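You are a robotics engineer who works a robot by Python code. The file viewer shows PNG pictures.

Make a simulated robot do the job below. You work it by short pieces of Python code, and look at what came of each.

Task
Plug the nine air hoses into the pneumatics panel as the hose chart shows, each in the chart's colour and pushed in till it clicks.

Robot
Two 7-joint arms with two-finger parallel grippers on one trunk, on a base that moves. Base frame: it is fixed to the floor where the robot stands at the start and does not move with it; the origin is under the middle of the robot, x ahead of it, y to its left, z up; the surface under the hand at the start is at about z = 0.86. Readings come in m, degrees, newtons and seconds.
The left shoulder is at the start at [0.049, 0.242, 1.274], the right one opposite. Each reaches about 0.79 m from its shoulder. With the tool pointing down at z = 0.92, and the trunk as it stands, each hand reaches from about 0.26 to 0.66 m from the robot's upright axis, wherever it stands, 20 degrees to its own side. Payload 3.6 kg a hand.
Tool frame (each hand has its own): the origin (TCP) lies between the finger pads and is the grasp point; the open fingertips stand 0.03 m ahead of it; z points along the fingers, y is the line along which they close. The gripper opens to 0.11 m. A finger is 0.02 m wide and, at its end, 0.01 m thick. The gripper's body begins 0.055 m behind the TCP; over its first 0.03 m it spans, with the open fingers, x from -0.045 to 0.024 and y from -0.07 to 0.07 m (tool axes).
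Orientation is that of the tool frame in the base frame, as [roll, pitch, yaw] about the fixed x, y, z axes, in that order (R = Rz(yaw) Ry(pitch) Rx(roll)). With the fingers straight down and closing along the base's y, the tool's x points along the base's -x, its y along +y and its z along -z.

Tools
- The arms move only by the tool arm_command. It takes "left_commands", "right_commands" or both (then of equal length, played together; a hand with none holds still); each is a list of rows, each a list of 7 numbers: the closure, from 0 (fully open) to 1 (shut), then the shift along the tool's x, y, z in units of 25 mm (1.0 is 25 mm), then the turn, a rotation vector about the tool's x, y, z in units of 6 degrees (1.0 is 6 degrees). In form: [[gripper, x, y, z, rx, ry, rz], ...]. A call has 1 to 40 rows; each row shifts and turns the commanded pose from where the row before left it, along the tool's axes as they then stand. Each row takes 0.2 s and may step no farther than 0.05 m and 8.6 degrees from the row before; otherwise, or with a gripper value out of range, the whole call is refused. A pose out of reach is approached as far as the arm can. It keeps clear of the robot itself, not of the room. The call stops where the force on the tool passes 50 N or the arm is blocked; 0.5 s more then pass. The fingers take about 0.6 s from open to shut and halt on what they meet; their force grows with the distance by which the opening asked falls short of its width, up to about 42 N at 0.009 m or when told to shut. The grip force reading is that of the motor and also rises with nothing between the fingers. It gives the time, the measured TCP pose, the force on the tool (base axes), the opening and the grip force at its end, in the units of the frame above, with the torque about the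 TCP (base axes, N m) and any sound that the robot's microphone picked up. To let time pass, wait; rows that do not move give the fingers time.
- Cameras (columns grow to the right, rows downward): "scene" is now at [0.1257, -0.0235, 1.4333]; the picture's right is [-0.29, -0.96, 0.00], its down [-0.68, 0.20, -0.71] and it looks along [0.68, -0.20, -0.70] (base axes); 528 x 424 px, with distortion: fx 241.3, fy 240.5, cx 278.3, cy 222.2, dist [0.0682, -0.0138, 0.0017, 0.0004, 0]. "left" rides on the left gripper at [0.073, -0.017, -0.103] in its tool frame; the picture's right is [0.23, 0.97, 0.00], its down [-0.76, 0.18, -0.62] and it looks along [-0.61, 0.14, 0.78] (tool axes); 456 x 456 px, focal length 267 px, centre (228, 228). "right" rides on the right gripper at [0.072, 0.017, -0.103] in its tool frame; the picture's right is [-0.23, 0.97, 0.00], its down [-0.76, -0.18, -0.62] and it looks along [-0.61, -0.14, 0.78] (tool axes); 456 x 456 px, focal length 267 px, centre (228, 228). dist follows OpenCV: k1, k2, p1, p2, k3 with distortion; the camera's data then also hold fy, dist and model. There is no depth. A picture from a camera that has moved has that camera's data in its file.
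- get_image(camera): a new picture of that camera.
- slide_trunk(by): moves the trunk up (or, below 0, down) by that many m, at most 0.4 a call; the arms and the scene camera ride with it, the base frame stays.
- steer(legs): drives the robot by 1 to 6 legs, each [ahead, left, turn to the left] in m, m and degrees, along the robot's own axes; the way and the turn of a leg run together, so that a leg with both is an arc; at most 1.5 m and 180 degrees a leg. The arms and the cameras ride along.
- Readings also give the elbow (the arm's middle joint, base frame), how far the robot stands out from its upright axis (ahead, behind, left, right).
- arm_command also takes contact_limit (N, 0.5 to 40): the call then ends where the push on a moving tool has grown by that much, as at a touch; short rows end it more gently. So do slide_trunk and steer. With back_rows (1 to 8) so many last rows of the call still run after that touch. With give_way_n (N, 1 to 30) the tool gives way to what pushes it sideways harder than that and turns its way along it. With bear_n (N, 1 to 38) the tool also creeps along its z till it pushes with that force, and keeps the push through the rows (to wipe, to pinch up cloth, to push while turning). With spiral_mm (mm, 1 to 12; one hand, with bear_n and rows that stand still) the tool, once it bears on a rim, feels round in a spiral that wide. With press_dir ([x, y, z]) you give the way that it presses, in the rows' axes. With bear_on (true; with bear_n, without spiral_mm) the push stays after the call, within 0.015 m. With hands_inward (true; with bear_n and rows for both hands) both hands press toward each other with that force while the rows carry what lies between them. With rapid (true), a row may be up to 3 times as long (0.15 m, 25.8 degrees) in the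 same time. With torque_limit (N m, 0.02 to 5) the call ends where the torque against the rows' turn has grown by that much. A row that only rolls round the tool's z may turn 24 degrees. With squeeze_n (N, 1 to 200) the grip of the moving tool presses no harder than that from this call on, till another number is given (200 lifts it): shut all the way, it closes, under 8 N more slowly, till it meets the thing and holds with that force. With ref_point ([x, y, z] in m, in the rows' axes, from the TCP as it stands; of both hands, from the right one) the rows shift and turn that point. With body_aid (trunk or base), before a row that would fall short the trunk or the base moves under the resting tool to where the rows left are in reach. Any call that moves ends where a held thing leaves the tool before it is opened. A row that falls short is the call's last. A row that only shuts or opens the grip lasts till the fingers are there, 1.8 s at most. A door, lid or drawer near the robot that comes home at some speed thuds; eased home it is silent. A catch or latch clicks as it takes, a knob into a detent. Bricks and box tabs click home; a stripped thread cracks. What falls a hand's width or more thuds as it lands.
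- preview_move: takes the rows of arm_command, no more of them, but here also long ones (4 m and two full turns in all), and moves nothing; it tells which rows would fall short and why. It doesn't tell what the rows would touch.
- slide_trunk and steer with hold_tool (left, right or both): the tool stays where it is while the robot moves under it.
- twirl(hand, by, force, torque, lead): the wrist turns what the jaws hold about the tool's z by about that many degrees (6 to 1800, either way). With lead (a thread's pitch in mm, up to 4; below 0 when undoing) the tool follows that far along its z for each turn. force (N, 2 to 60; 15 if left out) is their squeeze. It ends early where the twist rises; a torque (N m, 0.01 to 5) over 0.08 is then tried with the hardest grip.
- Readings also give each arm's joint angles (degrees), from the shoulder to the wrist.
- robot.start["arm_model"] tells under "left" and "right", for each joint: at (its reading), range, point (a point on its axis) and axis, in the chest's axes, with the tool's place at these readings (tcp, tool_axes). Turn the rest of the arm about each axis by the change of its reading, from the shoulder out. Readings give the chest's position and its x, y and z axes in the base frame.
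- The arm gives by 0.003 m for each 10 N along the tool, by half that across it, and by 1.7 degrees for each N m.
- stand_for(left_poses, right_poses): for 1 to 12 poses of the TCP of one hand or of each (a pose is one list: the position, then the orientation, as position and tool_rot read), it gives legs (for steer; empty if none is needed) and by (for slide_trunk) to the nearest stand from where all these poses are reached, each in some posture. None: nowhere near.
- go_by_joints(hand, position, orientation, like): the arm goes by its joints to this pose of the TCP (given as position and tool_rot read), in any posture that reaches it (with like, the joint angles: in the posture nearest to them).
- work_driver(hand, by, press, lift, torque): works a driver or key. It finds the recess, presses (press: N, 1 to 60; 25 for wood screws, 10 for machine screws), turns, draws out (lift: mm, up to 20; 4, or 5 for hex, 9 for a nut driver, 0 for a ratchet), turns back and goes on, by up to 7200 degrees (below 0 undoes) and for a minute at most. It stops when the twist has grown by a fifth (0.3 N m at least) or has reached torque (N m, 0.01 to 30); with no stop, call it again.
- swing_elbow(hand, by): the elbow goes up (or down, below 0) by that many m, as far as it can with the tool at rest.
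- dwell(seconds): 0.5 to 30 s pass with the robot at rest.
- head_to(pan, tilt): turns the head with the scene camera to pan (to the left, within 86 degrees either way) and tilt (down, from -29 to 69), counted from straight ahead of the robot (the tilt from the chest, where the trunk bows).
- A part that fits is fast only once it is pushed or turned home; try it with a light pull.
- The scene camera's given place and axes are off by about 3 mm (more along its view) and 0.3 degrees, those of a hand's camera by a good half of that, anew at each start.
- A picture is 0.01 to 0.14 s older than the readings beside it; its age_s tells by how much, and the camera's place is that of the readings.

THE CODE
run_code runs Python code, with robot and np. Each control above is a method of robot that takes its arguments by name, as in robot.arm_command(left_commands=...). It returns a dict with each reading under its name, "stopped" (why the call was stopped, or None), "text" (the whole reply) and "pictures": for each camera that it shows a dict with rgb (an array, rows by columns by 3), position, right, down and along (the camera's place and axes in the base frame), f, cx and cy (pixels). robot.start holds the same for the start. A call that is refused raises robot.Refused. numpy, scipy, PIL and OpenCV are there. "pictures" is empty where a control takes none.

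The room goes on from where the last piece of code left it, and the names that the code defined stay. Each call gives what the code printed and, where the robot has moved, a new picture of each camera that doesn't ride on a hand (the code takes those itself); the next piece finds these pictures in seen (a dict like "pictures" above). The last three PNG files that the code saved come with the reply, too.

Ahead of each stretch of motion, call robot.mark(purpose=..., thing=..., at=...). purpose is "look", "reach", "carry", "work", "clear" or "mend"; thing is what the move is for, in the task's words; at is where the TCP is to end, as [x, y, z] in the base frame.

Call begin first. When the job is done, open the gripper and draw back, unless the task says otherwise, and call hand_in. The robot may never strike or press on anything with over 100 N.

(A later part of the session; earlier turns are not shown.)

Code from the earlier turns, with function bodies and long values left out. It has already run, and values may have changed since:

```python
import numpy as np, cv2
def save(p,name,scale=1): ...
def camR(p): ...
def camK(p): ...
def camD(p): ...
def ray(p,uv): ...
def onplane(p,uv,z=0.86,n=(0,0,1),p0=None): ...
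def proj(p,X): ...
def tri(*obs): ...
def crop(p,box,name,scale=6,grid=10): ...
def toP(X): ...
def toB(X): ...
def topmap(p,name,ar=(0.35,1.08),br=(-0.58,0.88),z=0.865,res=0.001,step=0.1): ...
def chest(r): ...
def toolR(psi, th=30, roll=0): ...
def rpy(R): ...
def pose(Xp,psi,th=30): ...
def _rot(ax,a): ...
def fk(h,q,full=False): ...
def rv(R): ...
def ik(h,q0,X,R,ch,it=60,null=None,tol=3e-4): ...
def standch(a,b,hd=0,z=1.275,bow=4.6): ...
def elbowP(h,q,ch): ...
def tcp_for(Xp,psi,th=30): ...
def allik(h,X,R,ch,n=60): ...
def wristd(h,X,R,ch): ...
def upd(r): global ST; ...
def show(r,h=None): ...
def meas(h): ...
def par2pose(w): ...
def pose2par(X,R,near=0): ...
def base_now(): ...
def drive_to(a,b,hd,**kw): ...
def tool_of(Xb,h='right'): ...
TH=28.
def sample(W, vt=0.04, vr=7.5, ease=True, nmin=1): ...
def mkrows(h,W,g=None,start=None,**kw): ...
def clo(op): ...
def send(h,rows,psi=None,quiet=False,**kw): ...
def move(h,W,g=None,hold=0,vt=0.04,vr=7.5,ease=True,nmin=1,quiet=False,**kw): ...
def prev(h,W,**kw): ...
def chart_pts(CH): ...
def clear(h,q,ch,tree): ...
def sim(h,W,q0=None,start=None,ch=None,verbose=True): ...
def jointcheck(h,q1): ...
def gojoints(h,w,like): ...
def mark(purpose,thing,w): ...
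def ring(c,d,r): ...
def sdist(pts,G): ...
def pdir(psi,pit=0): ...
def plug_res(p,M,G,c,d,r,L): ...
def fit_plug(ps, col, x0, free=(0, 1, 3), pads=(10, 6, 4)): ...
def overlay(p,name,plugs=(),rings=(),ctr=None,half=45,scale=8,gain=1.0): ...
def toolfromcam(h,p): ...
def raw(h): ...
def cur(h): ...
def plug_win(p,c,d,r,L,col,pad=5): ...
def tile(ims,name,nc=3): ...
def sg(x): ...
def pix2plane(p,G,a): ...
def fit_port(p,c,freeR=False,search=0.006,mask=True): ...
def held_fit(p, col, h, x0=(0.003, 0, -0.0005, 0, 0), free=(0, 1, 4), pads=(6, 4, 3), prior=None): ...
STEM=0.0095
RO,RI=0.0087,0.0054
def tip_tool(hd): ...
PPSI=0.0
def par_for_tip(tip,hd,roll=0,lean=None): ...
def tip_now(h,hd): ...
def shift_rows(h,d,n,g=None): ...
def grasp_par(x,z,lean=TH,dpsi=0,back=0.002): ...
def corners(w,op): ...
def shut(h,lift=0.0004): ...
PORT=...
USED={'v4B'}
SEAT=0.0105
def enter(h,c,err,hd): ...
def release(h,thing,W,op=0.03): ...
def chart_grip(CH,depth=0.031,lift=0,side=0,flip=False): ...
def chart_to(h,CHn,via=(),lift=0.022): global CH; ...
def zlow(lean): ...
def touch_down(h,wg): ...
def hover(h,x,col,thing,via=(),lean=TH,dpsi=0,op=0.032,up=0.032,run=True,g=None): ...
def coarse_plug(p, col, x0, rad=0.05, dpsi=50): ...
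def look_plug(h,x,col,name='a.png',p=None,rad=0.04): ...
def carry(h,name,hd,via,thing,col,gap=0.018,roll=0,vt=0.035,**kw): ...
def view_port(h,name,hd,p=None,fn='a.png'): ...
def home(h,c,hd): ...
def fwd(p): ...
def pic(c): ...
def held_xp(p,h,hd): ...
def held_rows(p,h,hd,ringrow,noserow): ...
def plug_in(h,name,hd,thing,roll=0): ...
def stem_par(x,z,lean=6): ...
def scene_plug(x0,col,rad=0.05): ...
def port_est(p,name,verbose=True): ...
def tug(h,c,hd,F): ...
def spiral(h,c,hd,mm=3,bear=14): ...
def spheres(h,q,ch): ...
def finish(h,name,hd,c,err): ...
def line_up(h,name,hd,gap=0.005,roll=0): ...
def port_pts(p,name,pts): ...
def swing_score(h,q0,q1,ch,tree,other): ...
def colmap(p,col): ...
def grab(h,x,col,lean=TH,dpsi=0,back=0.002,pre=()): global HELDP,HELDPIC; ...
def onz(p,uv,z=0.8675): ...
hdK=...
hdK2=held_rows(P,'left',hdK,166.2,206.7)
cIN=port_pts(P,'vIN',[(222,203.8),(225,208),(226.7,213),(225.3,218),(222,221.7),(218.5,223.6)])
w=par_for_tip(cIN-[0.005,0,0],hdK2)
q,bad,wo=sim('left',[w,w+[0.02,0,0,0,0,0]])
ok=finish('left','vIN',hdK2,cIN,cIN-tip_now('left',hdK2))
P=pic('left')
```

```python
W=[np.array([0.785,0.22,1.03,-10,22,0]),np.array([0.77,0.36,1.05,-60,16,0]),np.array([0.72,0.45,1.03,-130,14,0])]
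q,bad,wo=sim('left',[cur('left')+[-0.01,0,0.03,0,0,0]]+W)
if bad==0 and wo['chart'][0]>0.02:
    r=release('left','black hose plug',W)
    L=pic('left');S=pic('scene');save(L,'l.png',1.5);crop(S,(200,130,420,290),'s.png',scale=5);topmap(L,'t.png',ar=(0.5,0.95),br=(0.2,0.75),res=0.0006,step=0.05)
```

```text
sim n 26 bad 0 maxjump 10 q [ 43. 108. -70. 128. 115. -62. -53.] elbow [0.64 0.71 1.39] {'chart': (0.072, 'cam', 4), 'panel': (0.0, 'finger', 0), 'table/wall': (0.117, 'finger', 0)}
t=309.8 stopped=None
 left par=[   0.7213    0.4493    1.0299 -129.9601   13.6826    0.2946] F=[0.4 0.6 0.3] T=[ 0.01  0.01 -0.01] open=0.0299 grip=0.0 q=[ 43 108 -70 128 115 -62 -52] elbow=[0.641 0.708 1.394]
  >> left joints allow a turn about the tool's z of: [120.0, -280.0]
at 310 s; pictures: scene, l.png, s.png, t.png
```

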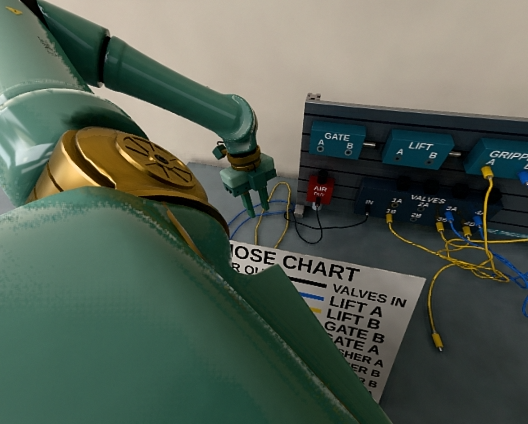

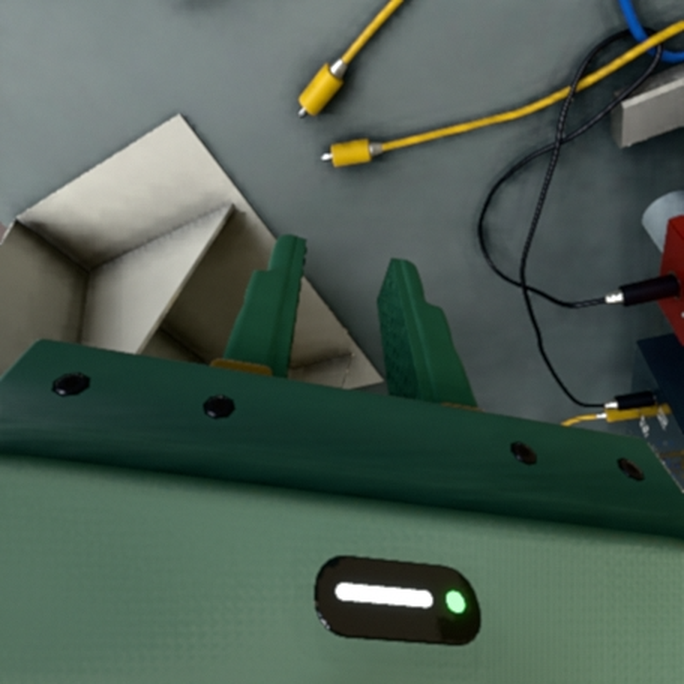

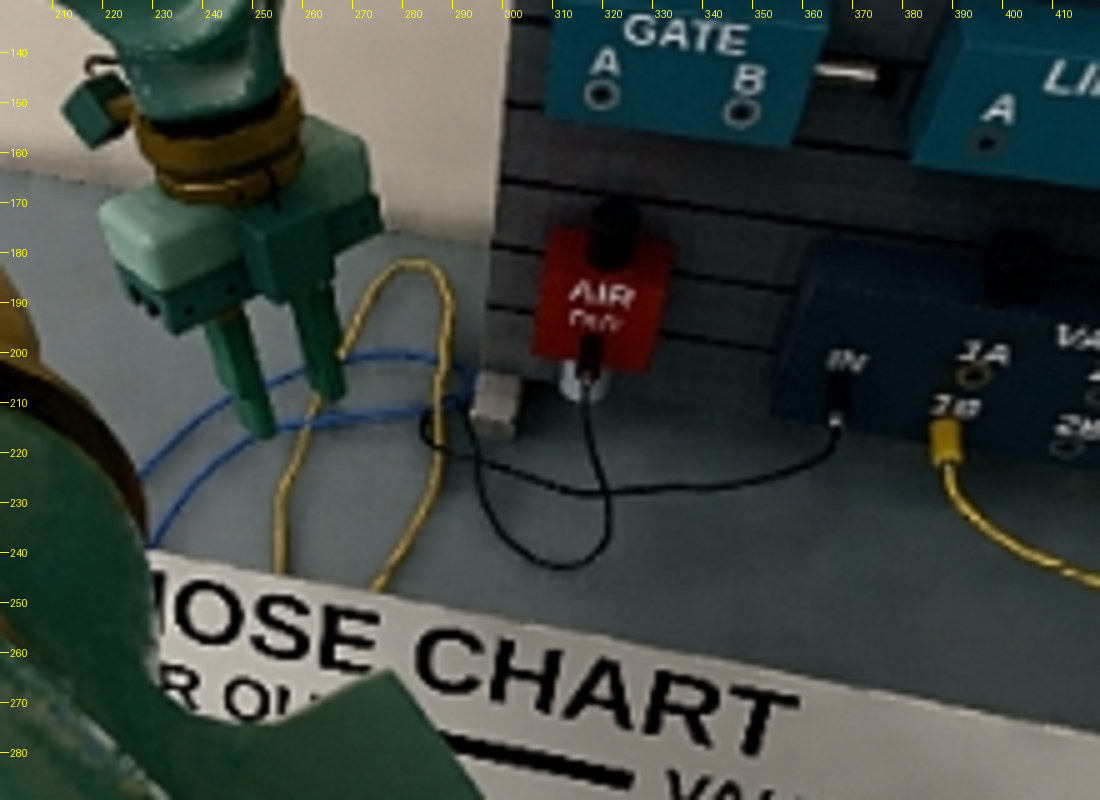

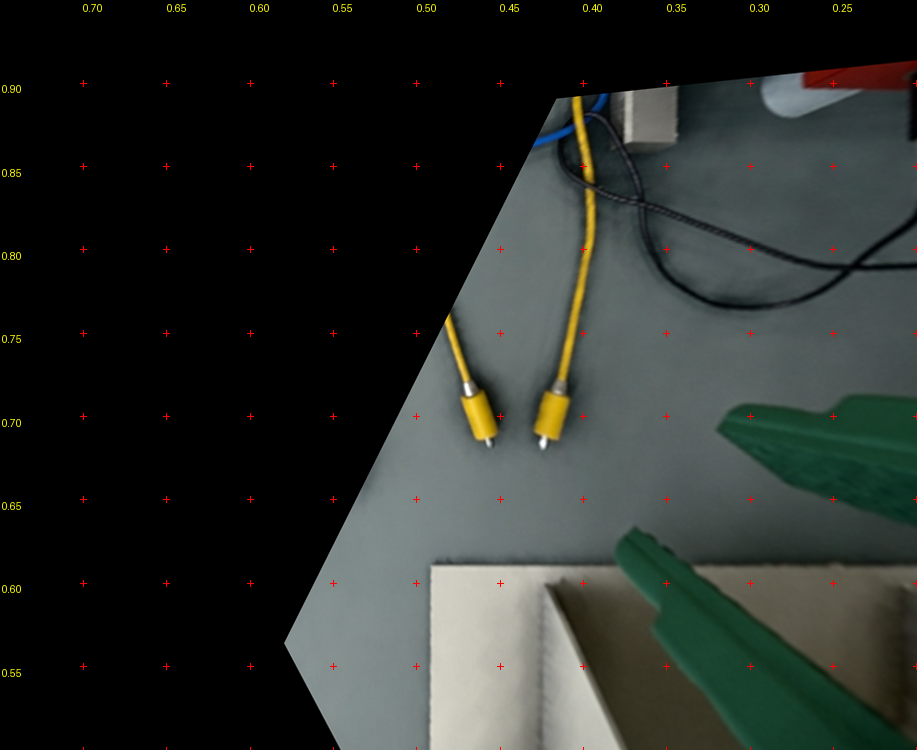

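```python
xY1=look_plug('left',[0.70,0.418,0.8675,-192],'y',p=L,rad=0.02);xY2=look_plug('left',[0.70,0.463,0.8675,-160],'y',p=L,rad=0.02,name='b.png')
print(robot.start['arm_model']['left']['range'])
for k in ['v1A','v2A','v2B']: PORT[k]=tuple(np.round(np.array(PORT[k])+[0,0.0012,-0.0035],4))
PORT['vIN']=tuple(cIN)
hd0=np.array([0.002,0,-0.0015,0,-1.])
wg=grasp_par(xY1,0.8606+zlow(TH));print(wg)
qg,_,_=sim('left',[wg+[0,0,0.03,0,0,0],wg])
via=[wg+[0,0,0.05,0,0,0],np.array([0.71,0.34,0.98,-140,22,0]),np.array([0.725,0.22,1.01,-75,20,0]),np.array([0.75,0.10,1.0,-25,24,0])]
for nm in ['v2B','v2A','v1A']:
    wt=par_for_tip(np.array(PORT[nm])+[SEAT,0,0],hd0);print(nm);sim('left',via+[wt-[0.03,0,0,0,0,0],wt],q0=qg,start=wg)
```

```text
plug [   0.7022    0.4203    0.8675 -196.2361] fit 0.09 hand [   0.72     0.45     1.031 -129.992   13.879    0.153] [ 43. 108. -70. 128. 115. -62. -52.]
plug [   0.7027    0.4628    0.8675 -162.3717] fit 0.18 hand [   0.72     0.45     1.031 -129.992   13.879    0.153] [ 43. 108. -70. 128. 115. -62. -52.]
[[-66.0, 170.0], [-23.0, 147.0], [-147.0, 147.0], [2.0, 144.0], [-164.0, 164.0], [-164.0, 164.0], [-172.0, 172.0]]
[   0.7042    0.4197    0.8688 -196.2361   28.        0.    ]
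sim n 15 bad 0 maxjump 6 q [  37.   70.  -72.   95.  117.  -88. -107.] elbow [0.71 0.61 1.23] {'chart': (0.089, 'finger', 14), 'panel': (0.009, 'cam', 13), 'table/wall': (0.004, 'finger', 14)}
v2B
sim n 38 bad 0 maxjump 11 q [ 64.  17. -74.  59.  63. -96. 119.] elbow [0.69 0.32 1.19] {'chart': (0.046, 'cam', 30), 'panel': (0.006, 'finger', 37), 'table/wall': (0.02, 'finger', 0)}
v2A
sim n 38 bad 0 maxjump 10 q [  67.   20.  -73.   66.   68. -104.  123.] elbow [0.7  0.33 1.2 ] {'chart': (0.046, 'cam', 30), 'panel': (0.006, 'finger', 37), 'table/wall': (0.02, 'finger', 0)}
v1A
sim n 38 bad 0 maxjump 10 q [  63.   33.  -72.   84.   71. -109.  128.] elbow [0.73 0.39 1.2 ] {'chart': (0.046, 'cam', 30), 'panel': (0.006, 'finger', 37), 'table/wall': (0.02, 'finger', 0)}
at 310 s; pictures: a.png, b.png
```

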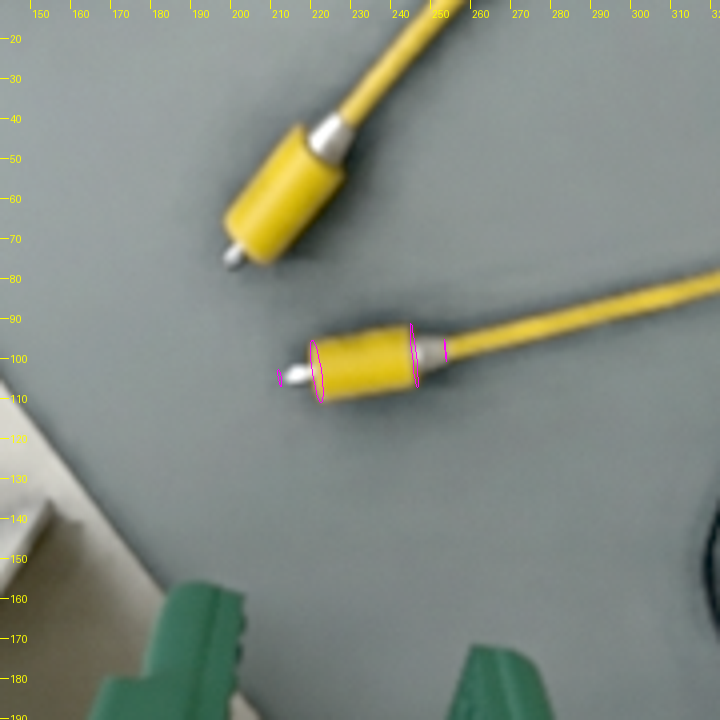

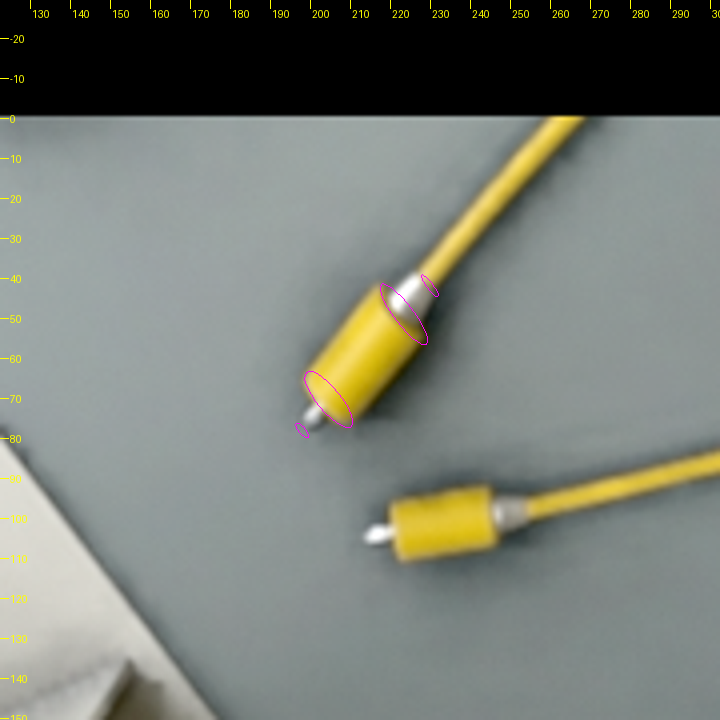

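```python
x1=hover('left',xY1,'y','yellow hose plug',via=[np.array([0.712,0.435,0.97,-170,22,0])],dpsi=6,op=0.03,up=0.03)
P=pic('left');save(P,'l.png',1.5)
```

```text
sim n 13 bad 0 maxjump 6 q [  38.   72.  -75.   95.  119.  -84. -105.] elbow [0.71 0.61 1.23] {'chart': (0.09, 'finger', 12), 'panel': (0.018, 'cam', 12), 'table/wall': (0.004, 'finger', 12)}
plug [   0.7076    0.417     0.8675 -196.0984] fit 0.30 hand [   0.706    0.42     0.899 -190.256   28.138    0.003] [  39.   75.  -72.  100.  121.  -88. -102.]
at 312 s; pictures: scene, a.png, l.png
```

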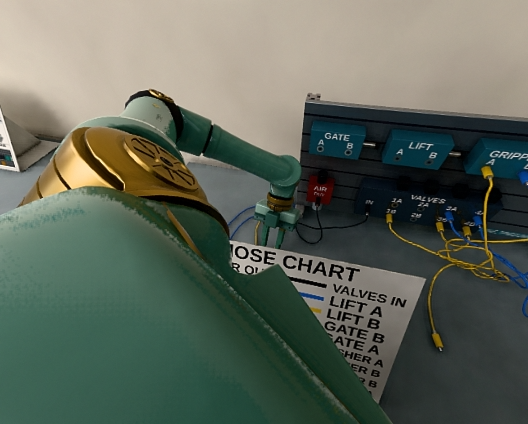

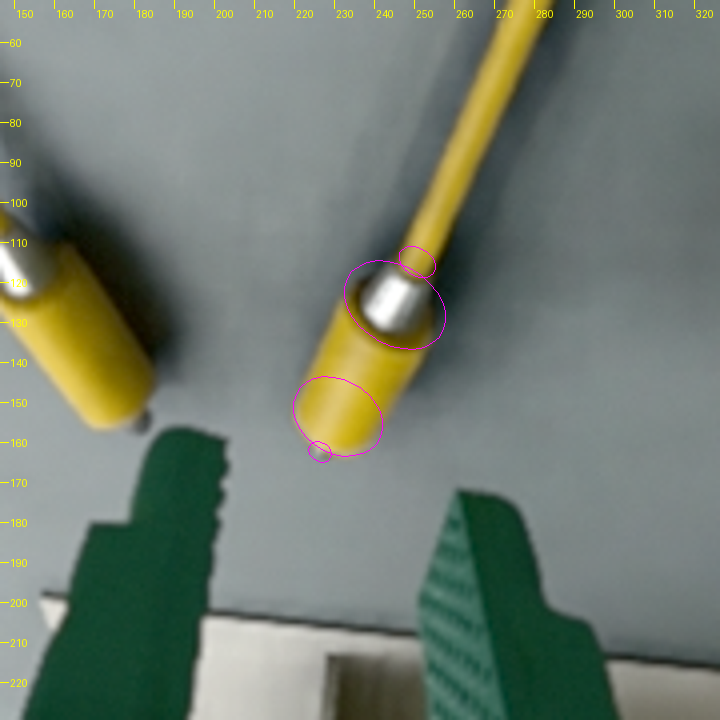

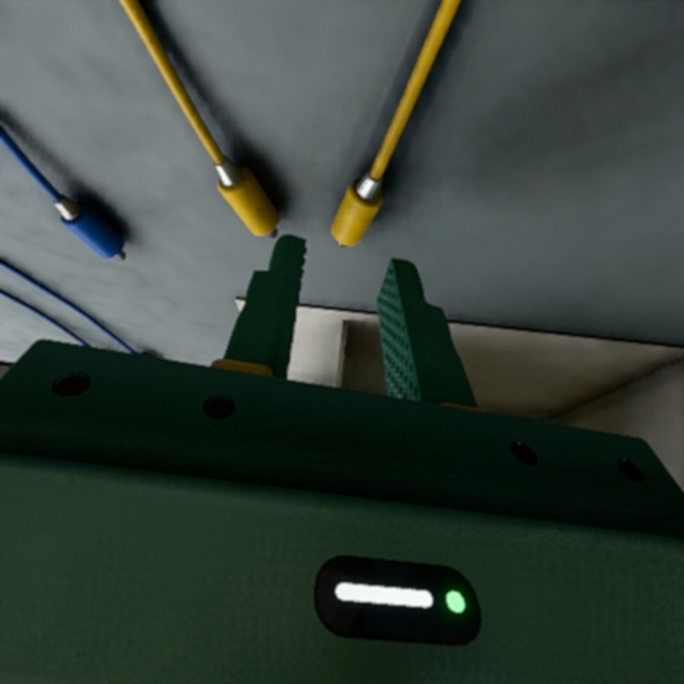

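```python
x=x1.copy();x[:2]=[0.7063,0.4174]
hdY=grab('left',x,'y',dpsi=5);HELDPIC.save('a.png')
```

```text
touch True table z 0.8591
opening 0.0124 41.9 None
  held [ 0.0058  0.     -0.0015  0.     -3.    ]
at 315 s; pictures: scene, a.png
```

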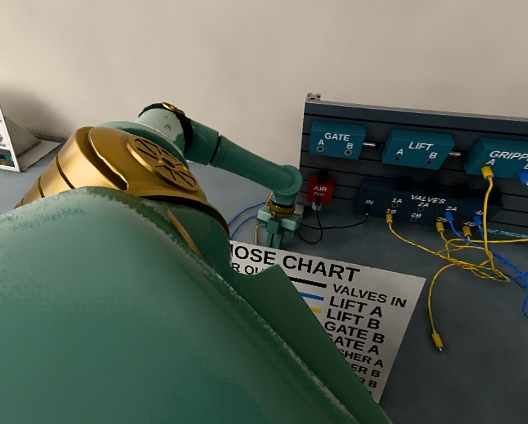

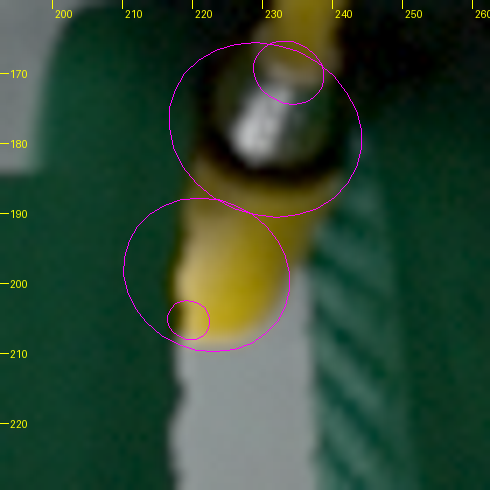

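```python
w=cur('left')
via=[w+[0,-0.003,0.045,0,0,0],np.array([0.705,0.35,0.975,-145,22,0]),np.array([0.72,0.23,1.01,-80,20,0]),np.array([0.75,0.10,1.0,-25,24,0])]
wt=par_for_tip(np.array(PORT['v2B'])-[0.018,0,0],hdY)
q,bad,wo=sim('left',via+[wt]);prev('left',via+[wt,wt+[0.03,0,0,0,0,0]])
mark('carry','yellow hose plug',wt+[0.018+SEAT,0,0,0,0,0])
r=move('left',via[:3],vt=0.03)
P=pic('left');save(P,'l.png',1.5);S=pic('scene');crop(S,(200,130,420,290),'s.png',scale=5)
```

```text
sim n 35 bad 0 maxjump 11 q [  62.   18.  -75.   67.   62. -102.  128.] elbow [0.69 0.33 1.18] {'chart': (0.045, 'cam', 28), 'panel': (0.01, 'cam', 1), 'table/wall': (0.019, 'finger', 0)}
preview 29 rows: every row is in reach
t=319.4 stopped=None
 left par=[  0.7186   0.2298   1.0096 -80.1504  20.1643   0.2922] F=[ 0.5 -0.4  0.3] T=[-0.01 -0.02  0.  ] open=0.0124 grip=41.9 q=[ 52  70 -68 126  84 -78  44] elbow=[0.728 0.588 1.25 ]
  >> left joints allow a turn about the tool's z of: [210.0, -120.0]
at 319 s; pictures: scene, l.png, s.png
```

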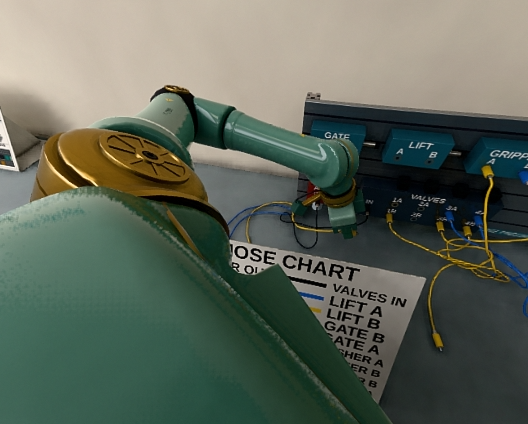

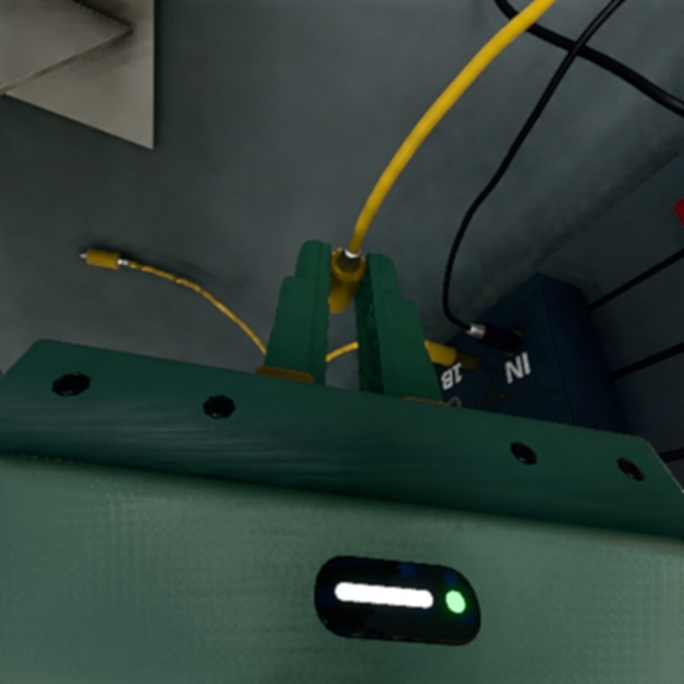

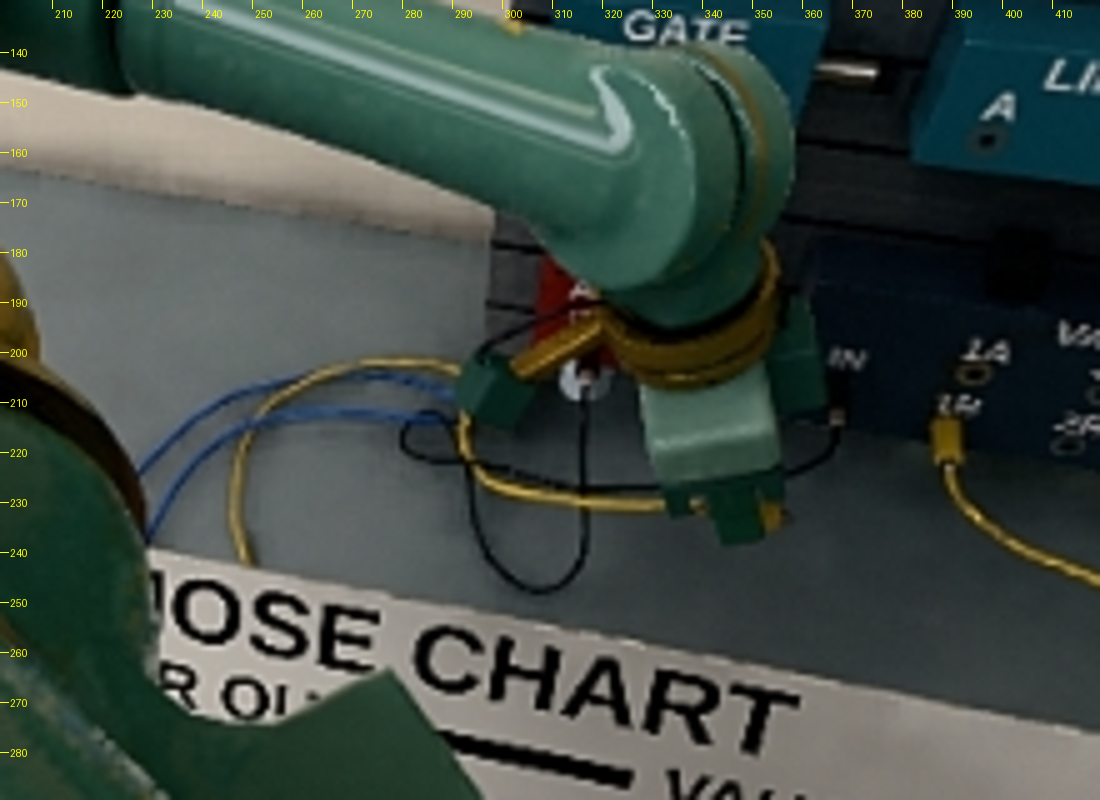

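```python
P=carry('left','v2B',hdY,via[3:],'yellow hose plug','y',vt=0.03)
S=pic('scene');crop(S,(200,130,460,290),'s.png',scale=4)
```

```text
sim n 16 bad 0 maxjump 11 q [ 63.  17. -75.  61.  61. -97. 122.] elbow [0.69 0.32 1.19] {'chart': (0.045, 'cam', 7), 'panel': (0.011, 'finger', 15), 'table/wall': (0.076, 'finger', 14)}
t=322.6 stopped=None
 left par=[ 0.8094  0.0415  0.9402  0.0527 30.9082  0.2461] F=[-0.2 -0.5  0.2] T=[0.04 0.02 0.  ] open=0.0124 grip=42.1 q=[  62   17  -74   66   62 -103  127] elbow=[0.684 0.323 1.178]
  >> left joints allow a turn about the tool's z of: [300.0, -90.0]
  rings: v2B [-1.4  0.6] 0.86 140 -> [0. 0. 0.]
  held now (array([ 0.0057,  0.0001, -0.0015,  0.    , -1.8361]), 0.123)
at 323 s; pictures: scene, a.png, s.png
```

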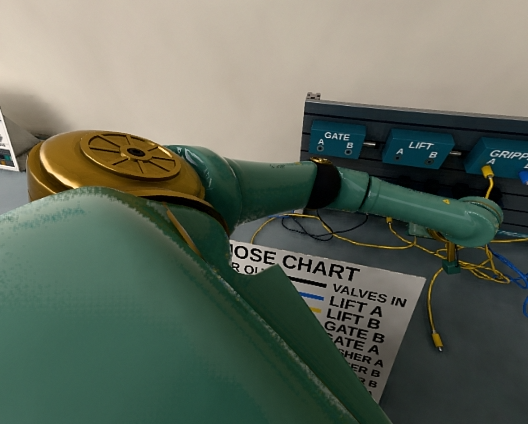

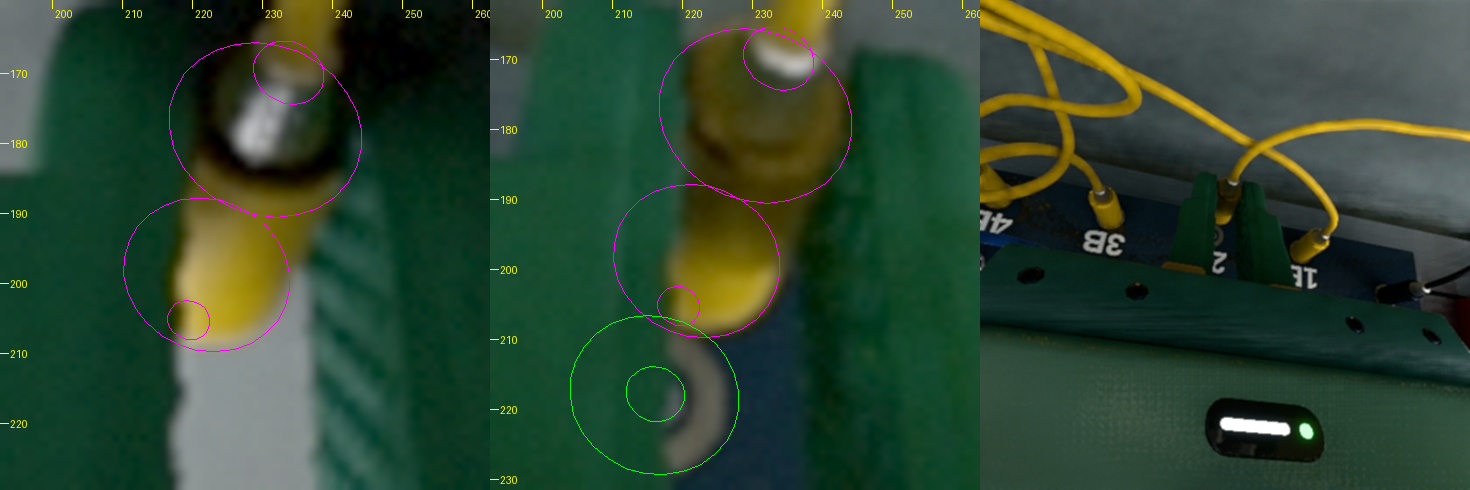

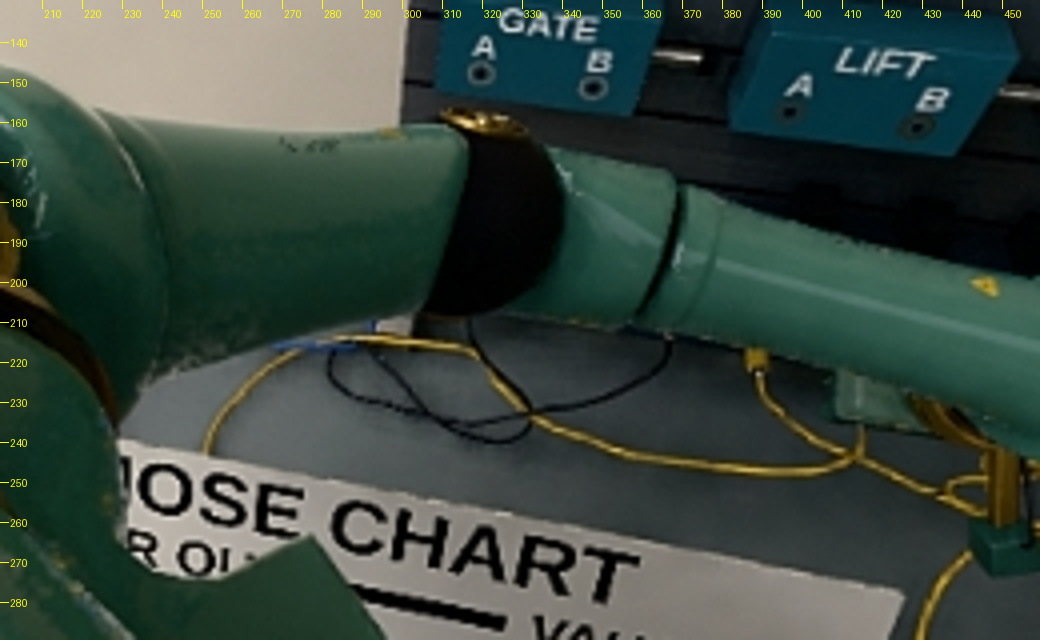

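```python
hd=held_rows(P,'left',hdY,172.5,209.2)
c=port_pts(P,'v2B',[(222,210.3),(225,214),(226.4,219),(225.5,223.5),(222.5,227),(219,229)])
def near(h,name,hd,c,thing,gap=0.005):
    w=par_for_tip(c-[gap,0,0],hd);q,bad,wo=sim(h,[w,w+[0.02,0,0,0,0,0]],verbose=False);assert bad==0
    mark('work',thing,par_for_tip(c+[SEAT,0,0],hd))
    move(h,[w],vt=0.008,vr=3,quiet=True)
    p=pic(h);port_est(p,name)
    overlay(p,'a.png',[held_xp(p,h,hd)],[(c,RO),(c,0.003)],ctr=(228,195),half=36,scale=10,gain=2.0);print('err',(c-tip_now(h,hd))*1000);return p
P=near('left','v2B',hd,c,'yellow hose plug into valve 2B')
```

```text
held [ 0.0047  0.     -0.0015  0.     -2.0136]
  edge fit [-1.3  0.6]
  rings: v2B [4.4 3.5] 0.51 204 -> [0. 0. 0.]
err [ 4.7894  0.1917 -0.0566]
at 324 s; pictures: scene, a.png
```

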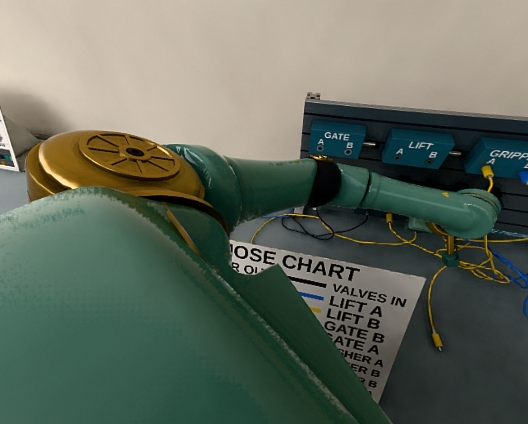

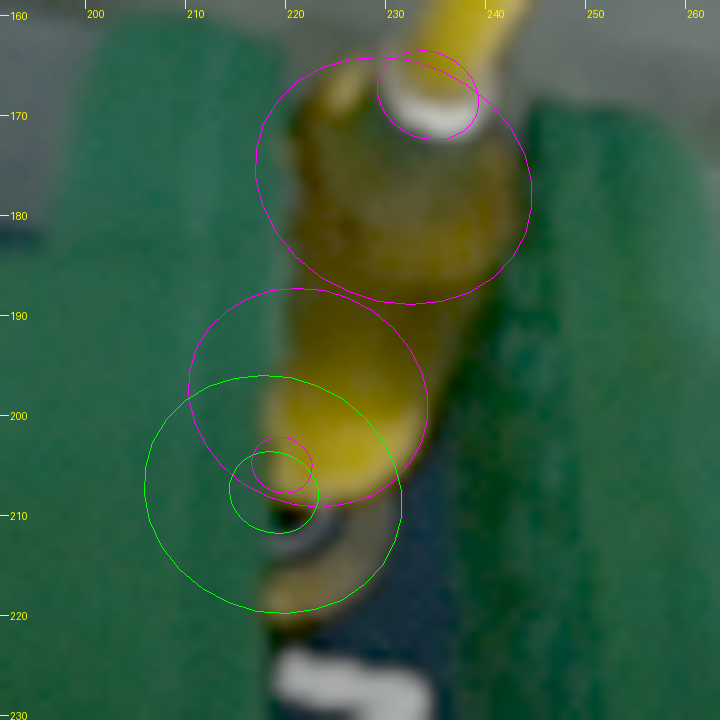

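```python
c=c+[0,0,0.0006];ok=finish('left','v2B',hd,c,c-tip_now('left',hd));print(ok,USED)
P=pic('left');save(P,'l.png',1.5)
```

```text
entered mm 3.7 F [-0.   0.2  0.9] False None
  home mm 10.5 F [-9.3  2.  -1.6] heard snap
  tug F [ 1.  -2.  -3.9] moved mm 0.0 heard None
False {'v3B', 'pushA', 'v1B', 'vIN', 'v4B', 'gripB', 'v3A', 'air', 'v4A', 'pushB', 'gripA'}
at 327 s; pictures: scene, l.png
```

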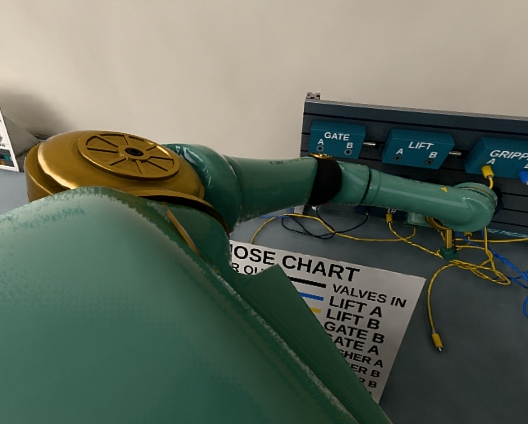

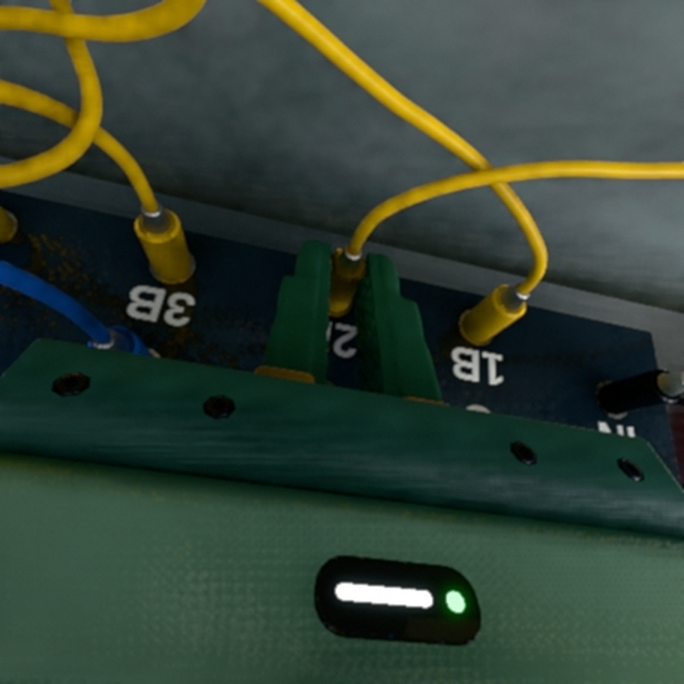

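```python
d0=tip_now('left',hd)[0]
r=send('left',shift_rows('left',(-0.002,0,0),1)+shift_rows('left',(0,0,0),2),quiet=True);F=toP(r['left_contact_force']);print(F,tip_now('left',hd)[0]-d0,r.get('heard'))
if F[0]>2.5: USED.add('v2B')
```

```text
[ 5.8177 -2.4809 -3.8   ] 2.7118300271244955e-05 None
at 328 s; pictures: scene
```

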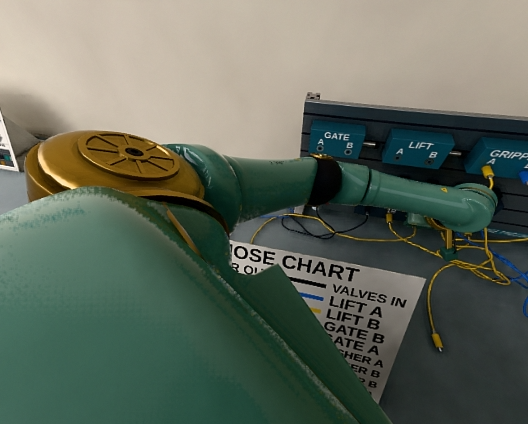

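```python
W=[np.array([0.775,0.10,1.03,-12,24,0]),np.array([0.745,0.29,1.06,-70,16,0]),np.array([0.735,0.49,1.04,-150,12,0])]
q,bad,wo=sim('left',[cur('left')+[-0.015,0,0.03,0,0,0]]+W)
if bad==0 and wo['chart'][0]>0.02:
    r=release('left','yellow hose plug',W)
    L=pic('left');S=pic('scene');save(L,'l.png',1.5);crop(S,(200,130,460,290),'s.png',scale=4);topmap(L,'t.png',ar=(0.5,0.95),br=(0.2,0.75),res=0.0006,step=0.05)
```

```text
sim n 29 bad 0 maxjump 11 q [ 43. 111. -70. 124. 122. -69. -77.] elbow [0.63 0.71 1.4 ] {'chart': (0.059, 'cam', 5), 'panel': (0.016, 'finger', 0), 'table/wall': (0.092, 'finger', 0)}
t=333.6 stopped=None
 left par=[   0.7316    0.4894    1.0411 -149.9356   12.184    -0.195 ] F=[-0.5  0.4  0.6] T=[-0.01 -0.   -0.01] open=0.0301 grip=0.2 q=[ 46 111 -72 124 122 -70 -76] elbow=[0.626 0.716 1.405]
  >> left joints allow a turn about the tool's z of: [100.0, -300.0]
at 334 s; pictures: scene, l.png, s.png, t.png
```

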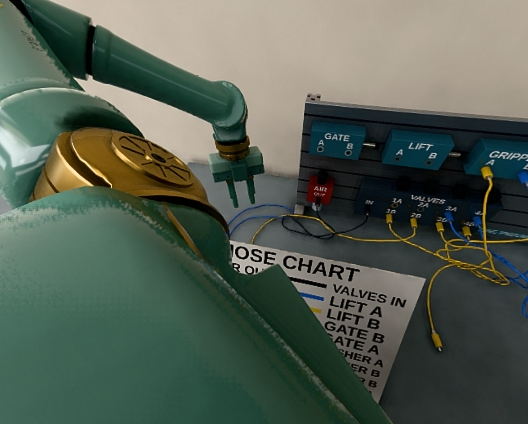

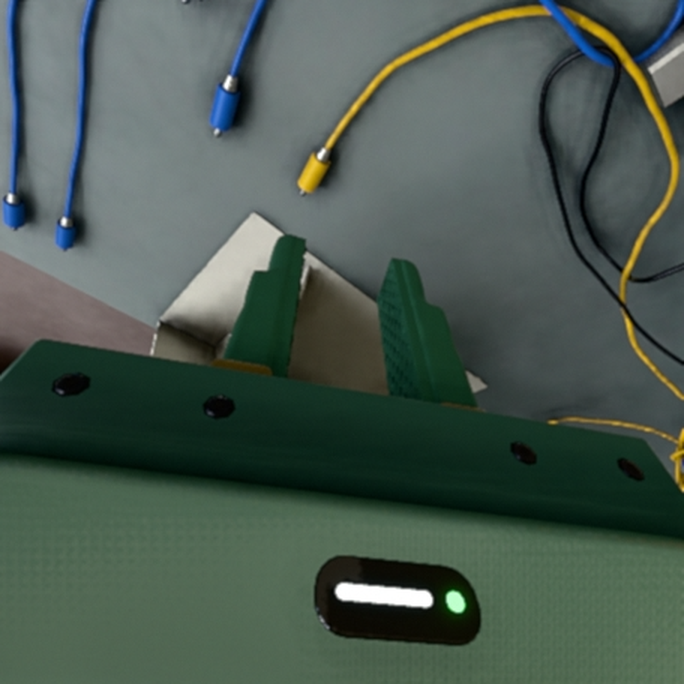

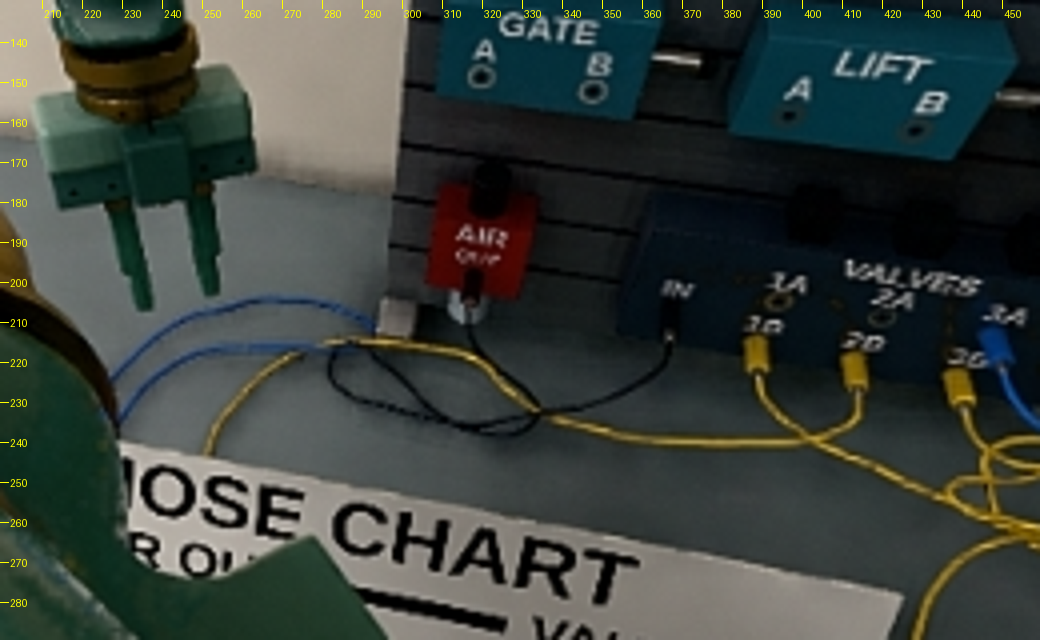

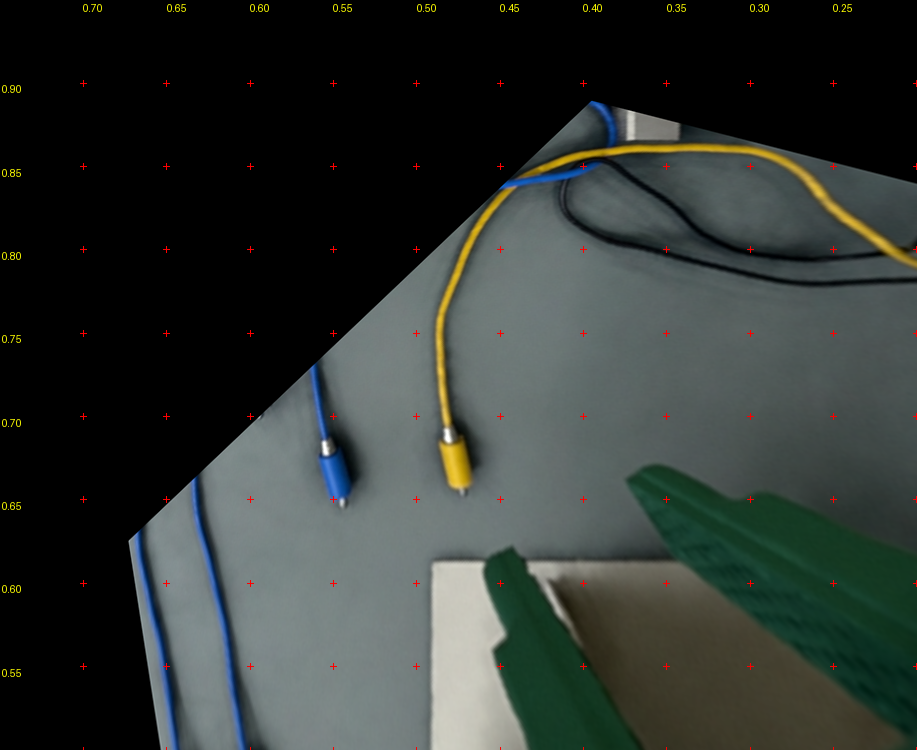

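```python
xB=look_plug('left',[0.665,0.55,0.8675,-167],'b',p=L,rad=0.025)
xY2=look_plug('left',[0.672,0.476,0.8675,-168],'y',p=L,rad=0.025)
x1=hover('left',xB,'b','blue hose plug',op=0.03,up=0.03)
P=pic('left');save(P,'l.png',1.5)
```

```text
plug [   0.6683    0.5489    0.8675 -165.6271] fit 0.16 hand [   0.733    0.49     1.043 -149.858   12.199   -0.115] [ 46. 111. -72. 124. 122. -70. -76.]
plug [   0.6755    0.477     0.8675 -170.6499] fit 0.16 hand [   0.733    0.49     1.043 -149.858   12.199   -0.115] [ 46. 111. -72. 124. 122. -70. -76.]
sim n 8 bad 0 maxjump 10 q [  42.   92. -101.  100.  129.  -52. -123.] elbow [0.68 0.68 1.31] {'chart': (0.077, 'finger', 7), 'panel': (0.111, 'body', 0), 'table/wall': (0.004, 'finger', 7)}
plug [   0.6691    0.5497    0.8675 -165.5829] fit 0.27 hand [   0.67     0.547    0.898 -165.405   27.597    0.27 ] [  40.   96.  -96.  105.  128.  -55. -120.]
at 336 s; pictures: scene, a.png, l.png
```

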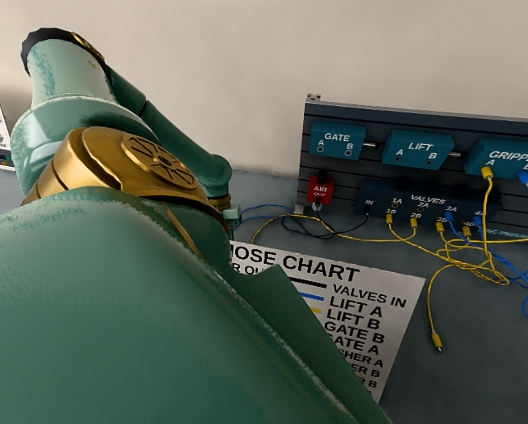

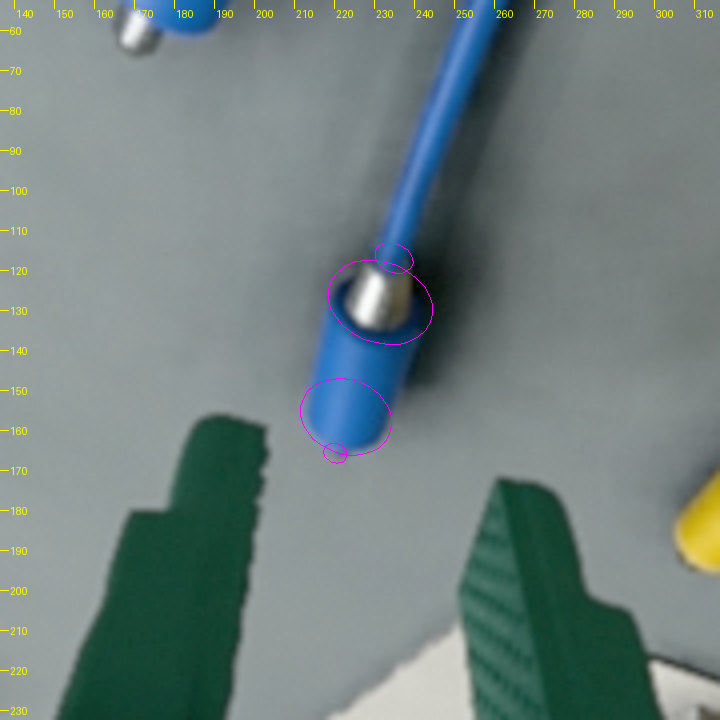

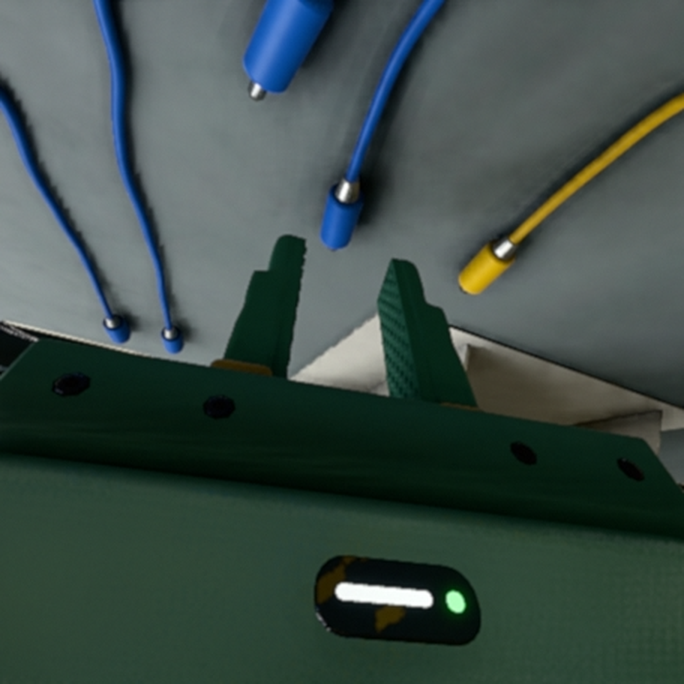

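```python
hdB=grab('left',x1,'b',back=0.0);HELDPIC.save('a.png')
if hdB is not None:
    w=cur('left')
    via=[w+[0.004,-0.003,0.05,0,0,0],np.array([0.70,0.44,0.99,-125,20,0]),np.array([0.725,0.26,1.04,-75,18,0]),np.array([0.755,0.11,1.03,-25,24,0])]
    wt=par_for_tip(np.array(PORT['v2A'])-[0.018,0,0],hdB)
    q,bad,wo=sim('left',via+[wt]);assert bad==0 and wo['chart'][0]>0.02
    mark('carry','blue hose plug',wt+[0.018+SEAT,0,0,0,0,0])
    r=move('left',via[:3],vt=0.035)
    P=pic('left');save(P,'l.png',1.5);S=pic('scene');crop(S,(200,130,420,290),'s.png',scale=5)
```

```text
touch True table z 0.8606
opening 0.0125 42.1 None
  held [ 0.0097  0.     -0.0015  0.     -3.    ]
sim n 32 bad 0 maxjump 13 q [  64.   19.  -73.   73.   68. -111.  132.] elbow [0.7  0.33 1.19] {'chart': (0.046, 'cam', 26), 'panel': (0.043, 'finger', 31), 'table/wall': (0.017, 'finger', 0)}
t=342.5 stopped=None
 left par=[  0.7276   0.2596   1.0376 -74.548   18.1423  -0.1018] F=[ 0.7 -0.1 -0.1] T=[-0.02  0.02  0.01] open=0.0125 grip=42.1 q=[ 51  76 -62 130  91 -83  49] elbow=[0.721 0.614 1.27 ]
  >> left joints allow a turn about the tool's z of: [220.0, -120.0]
at 343 s; pictures: scene, a.png, l.png, s.png
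```

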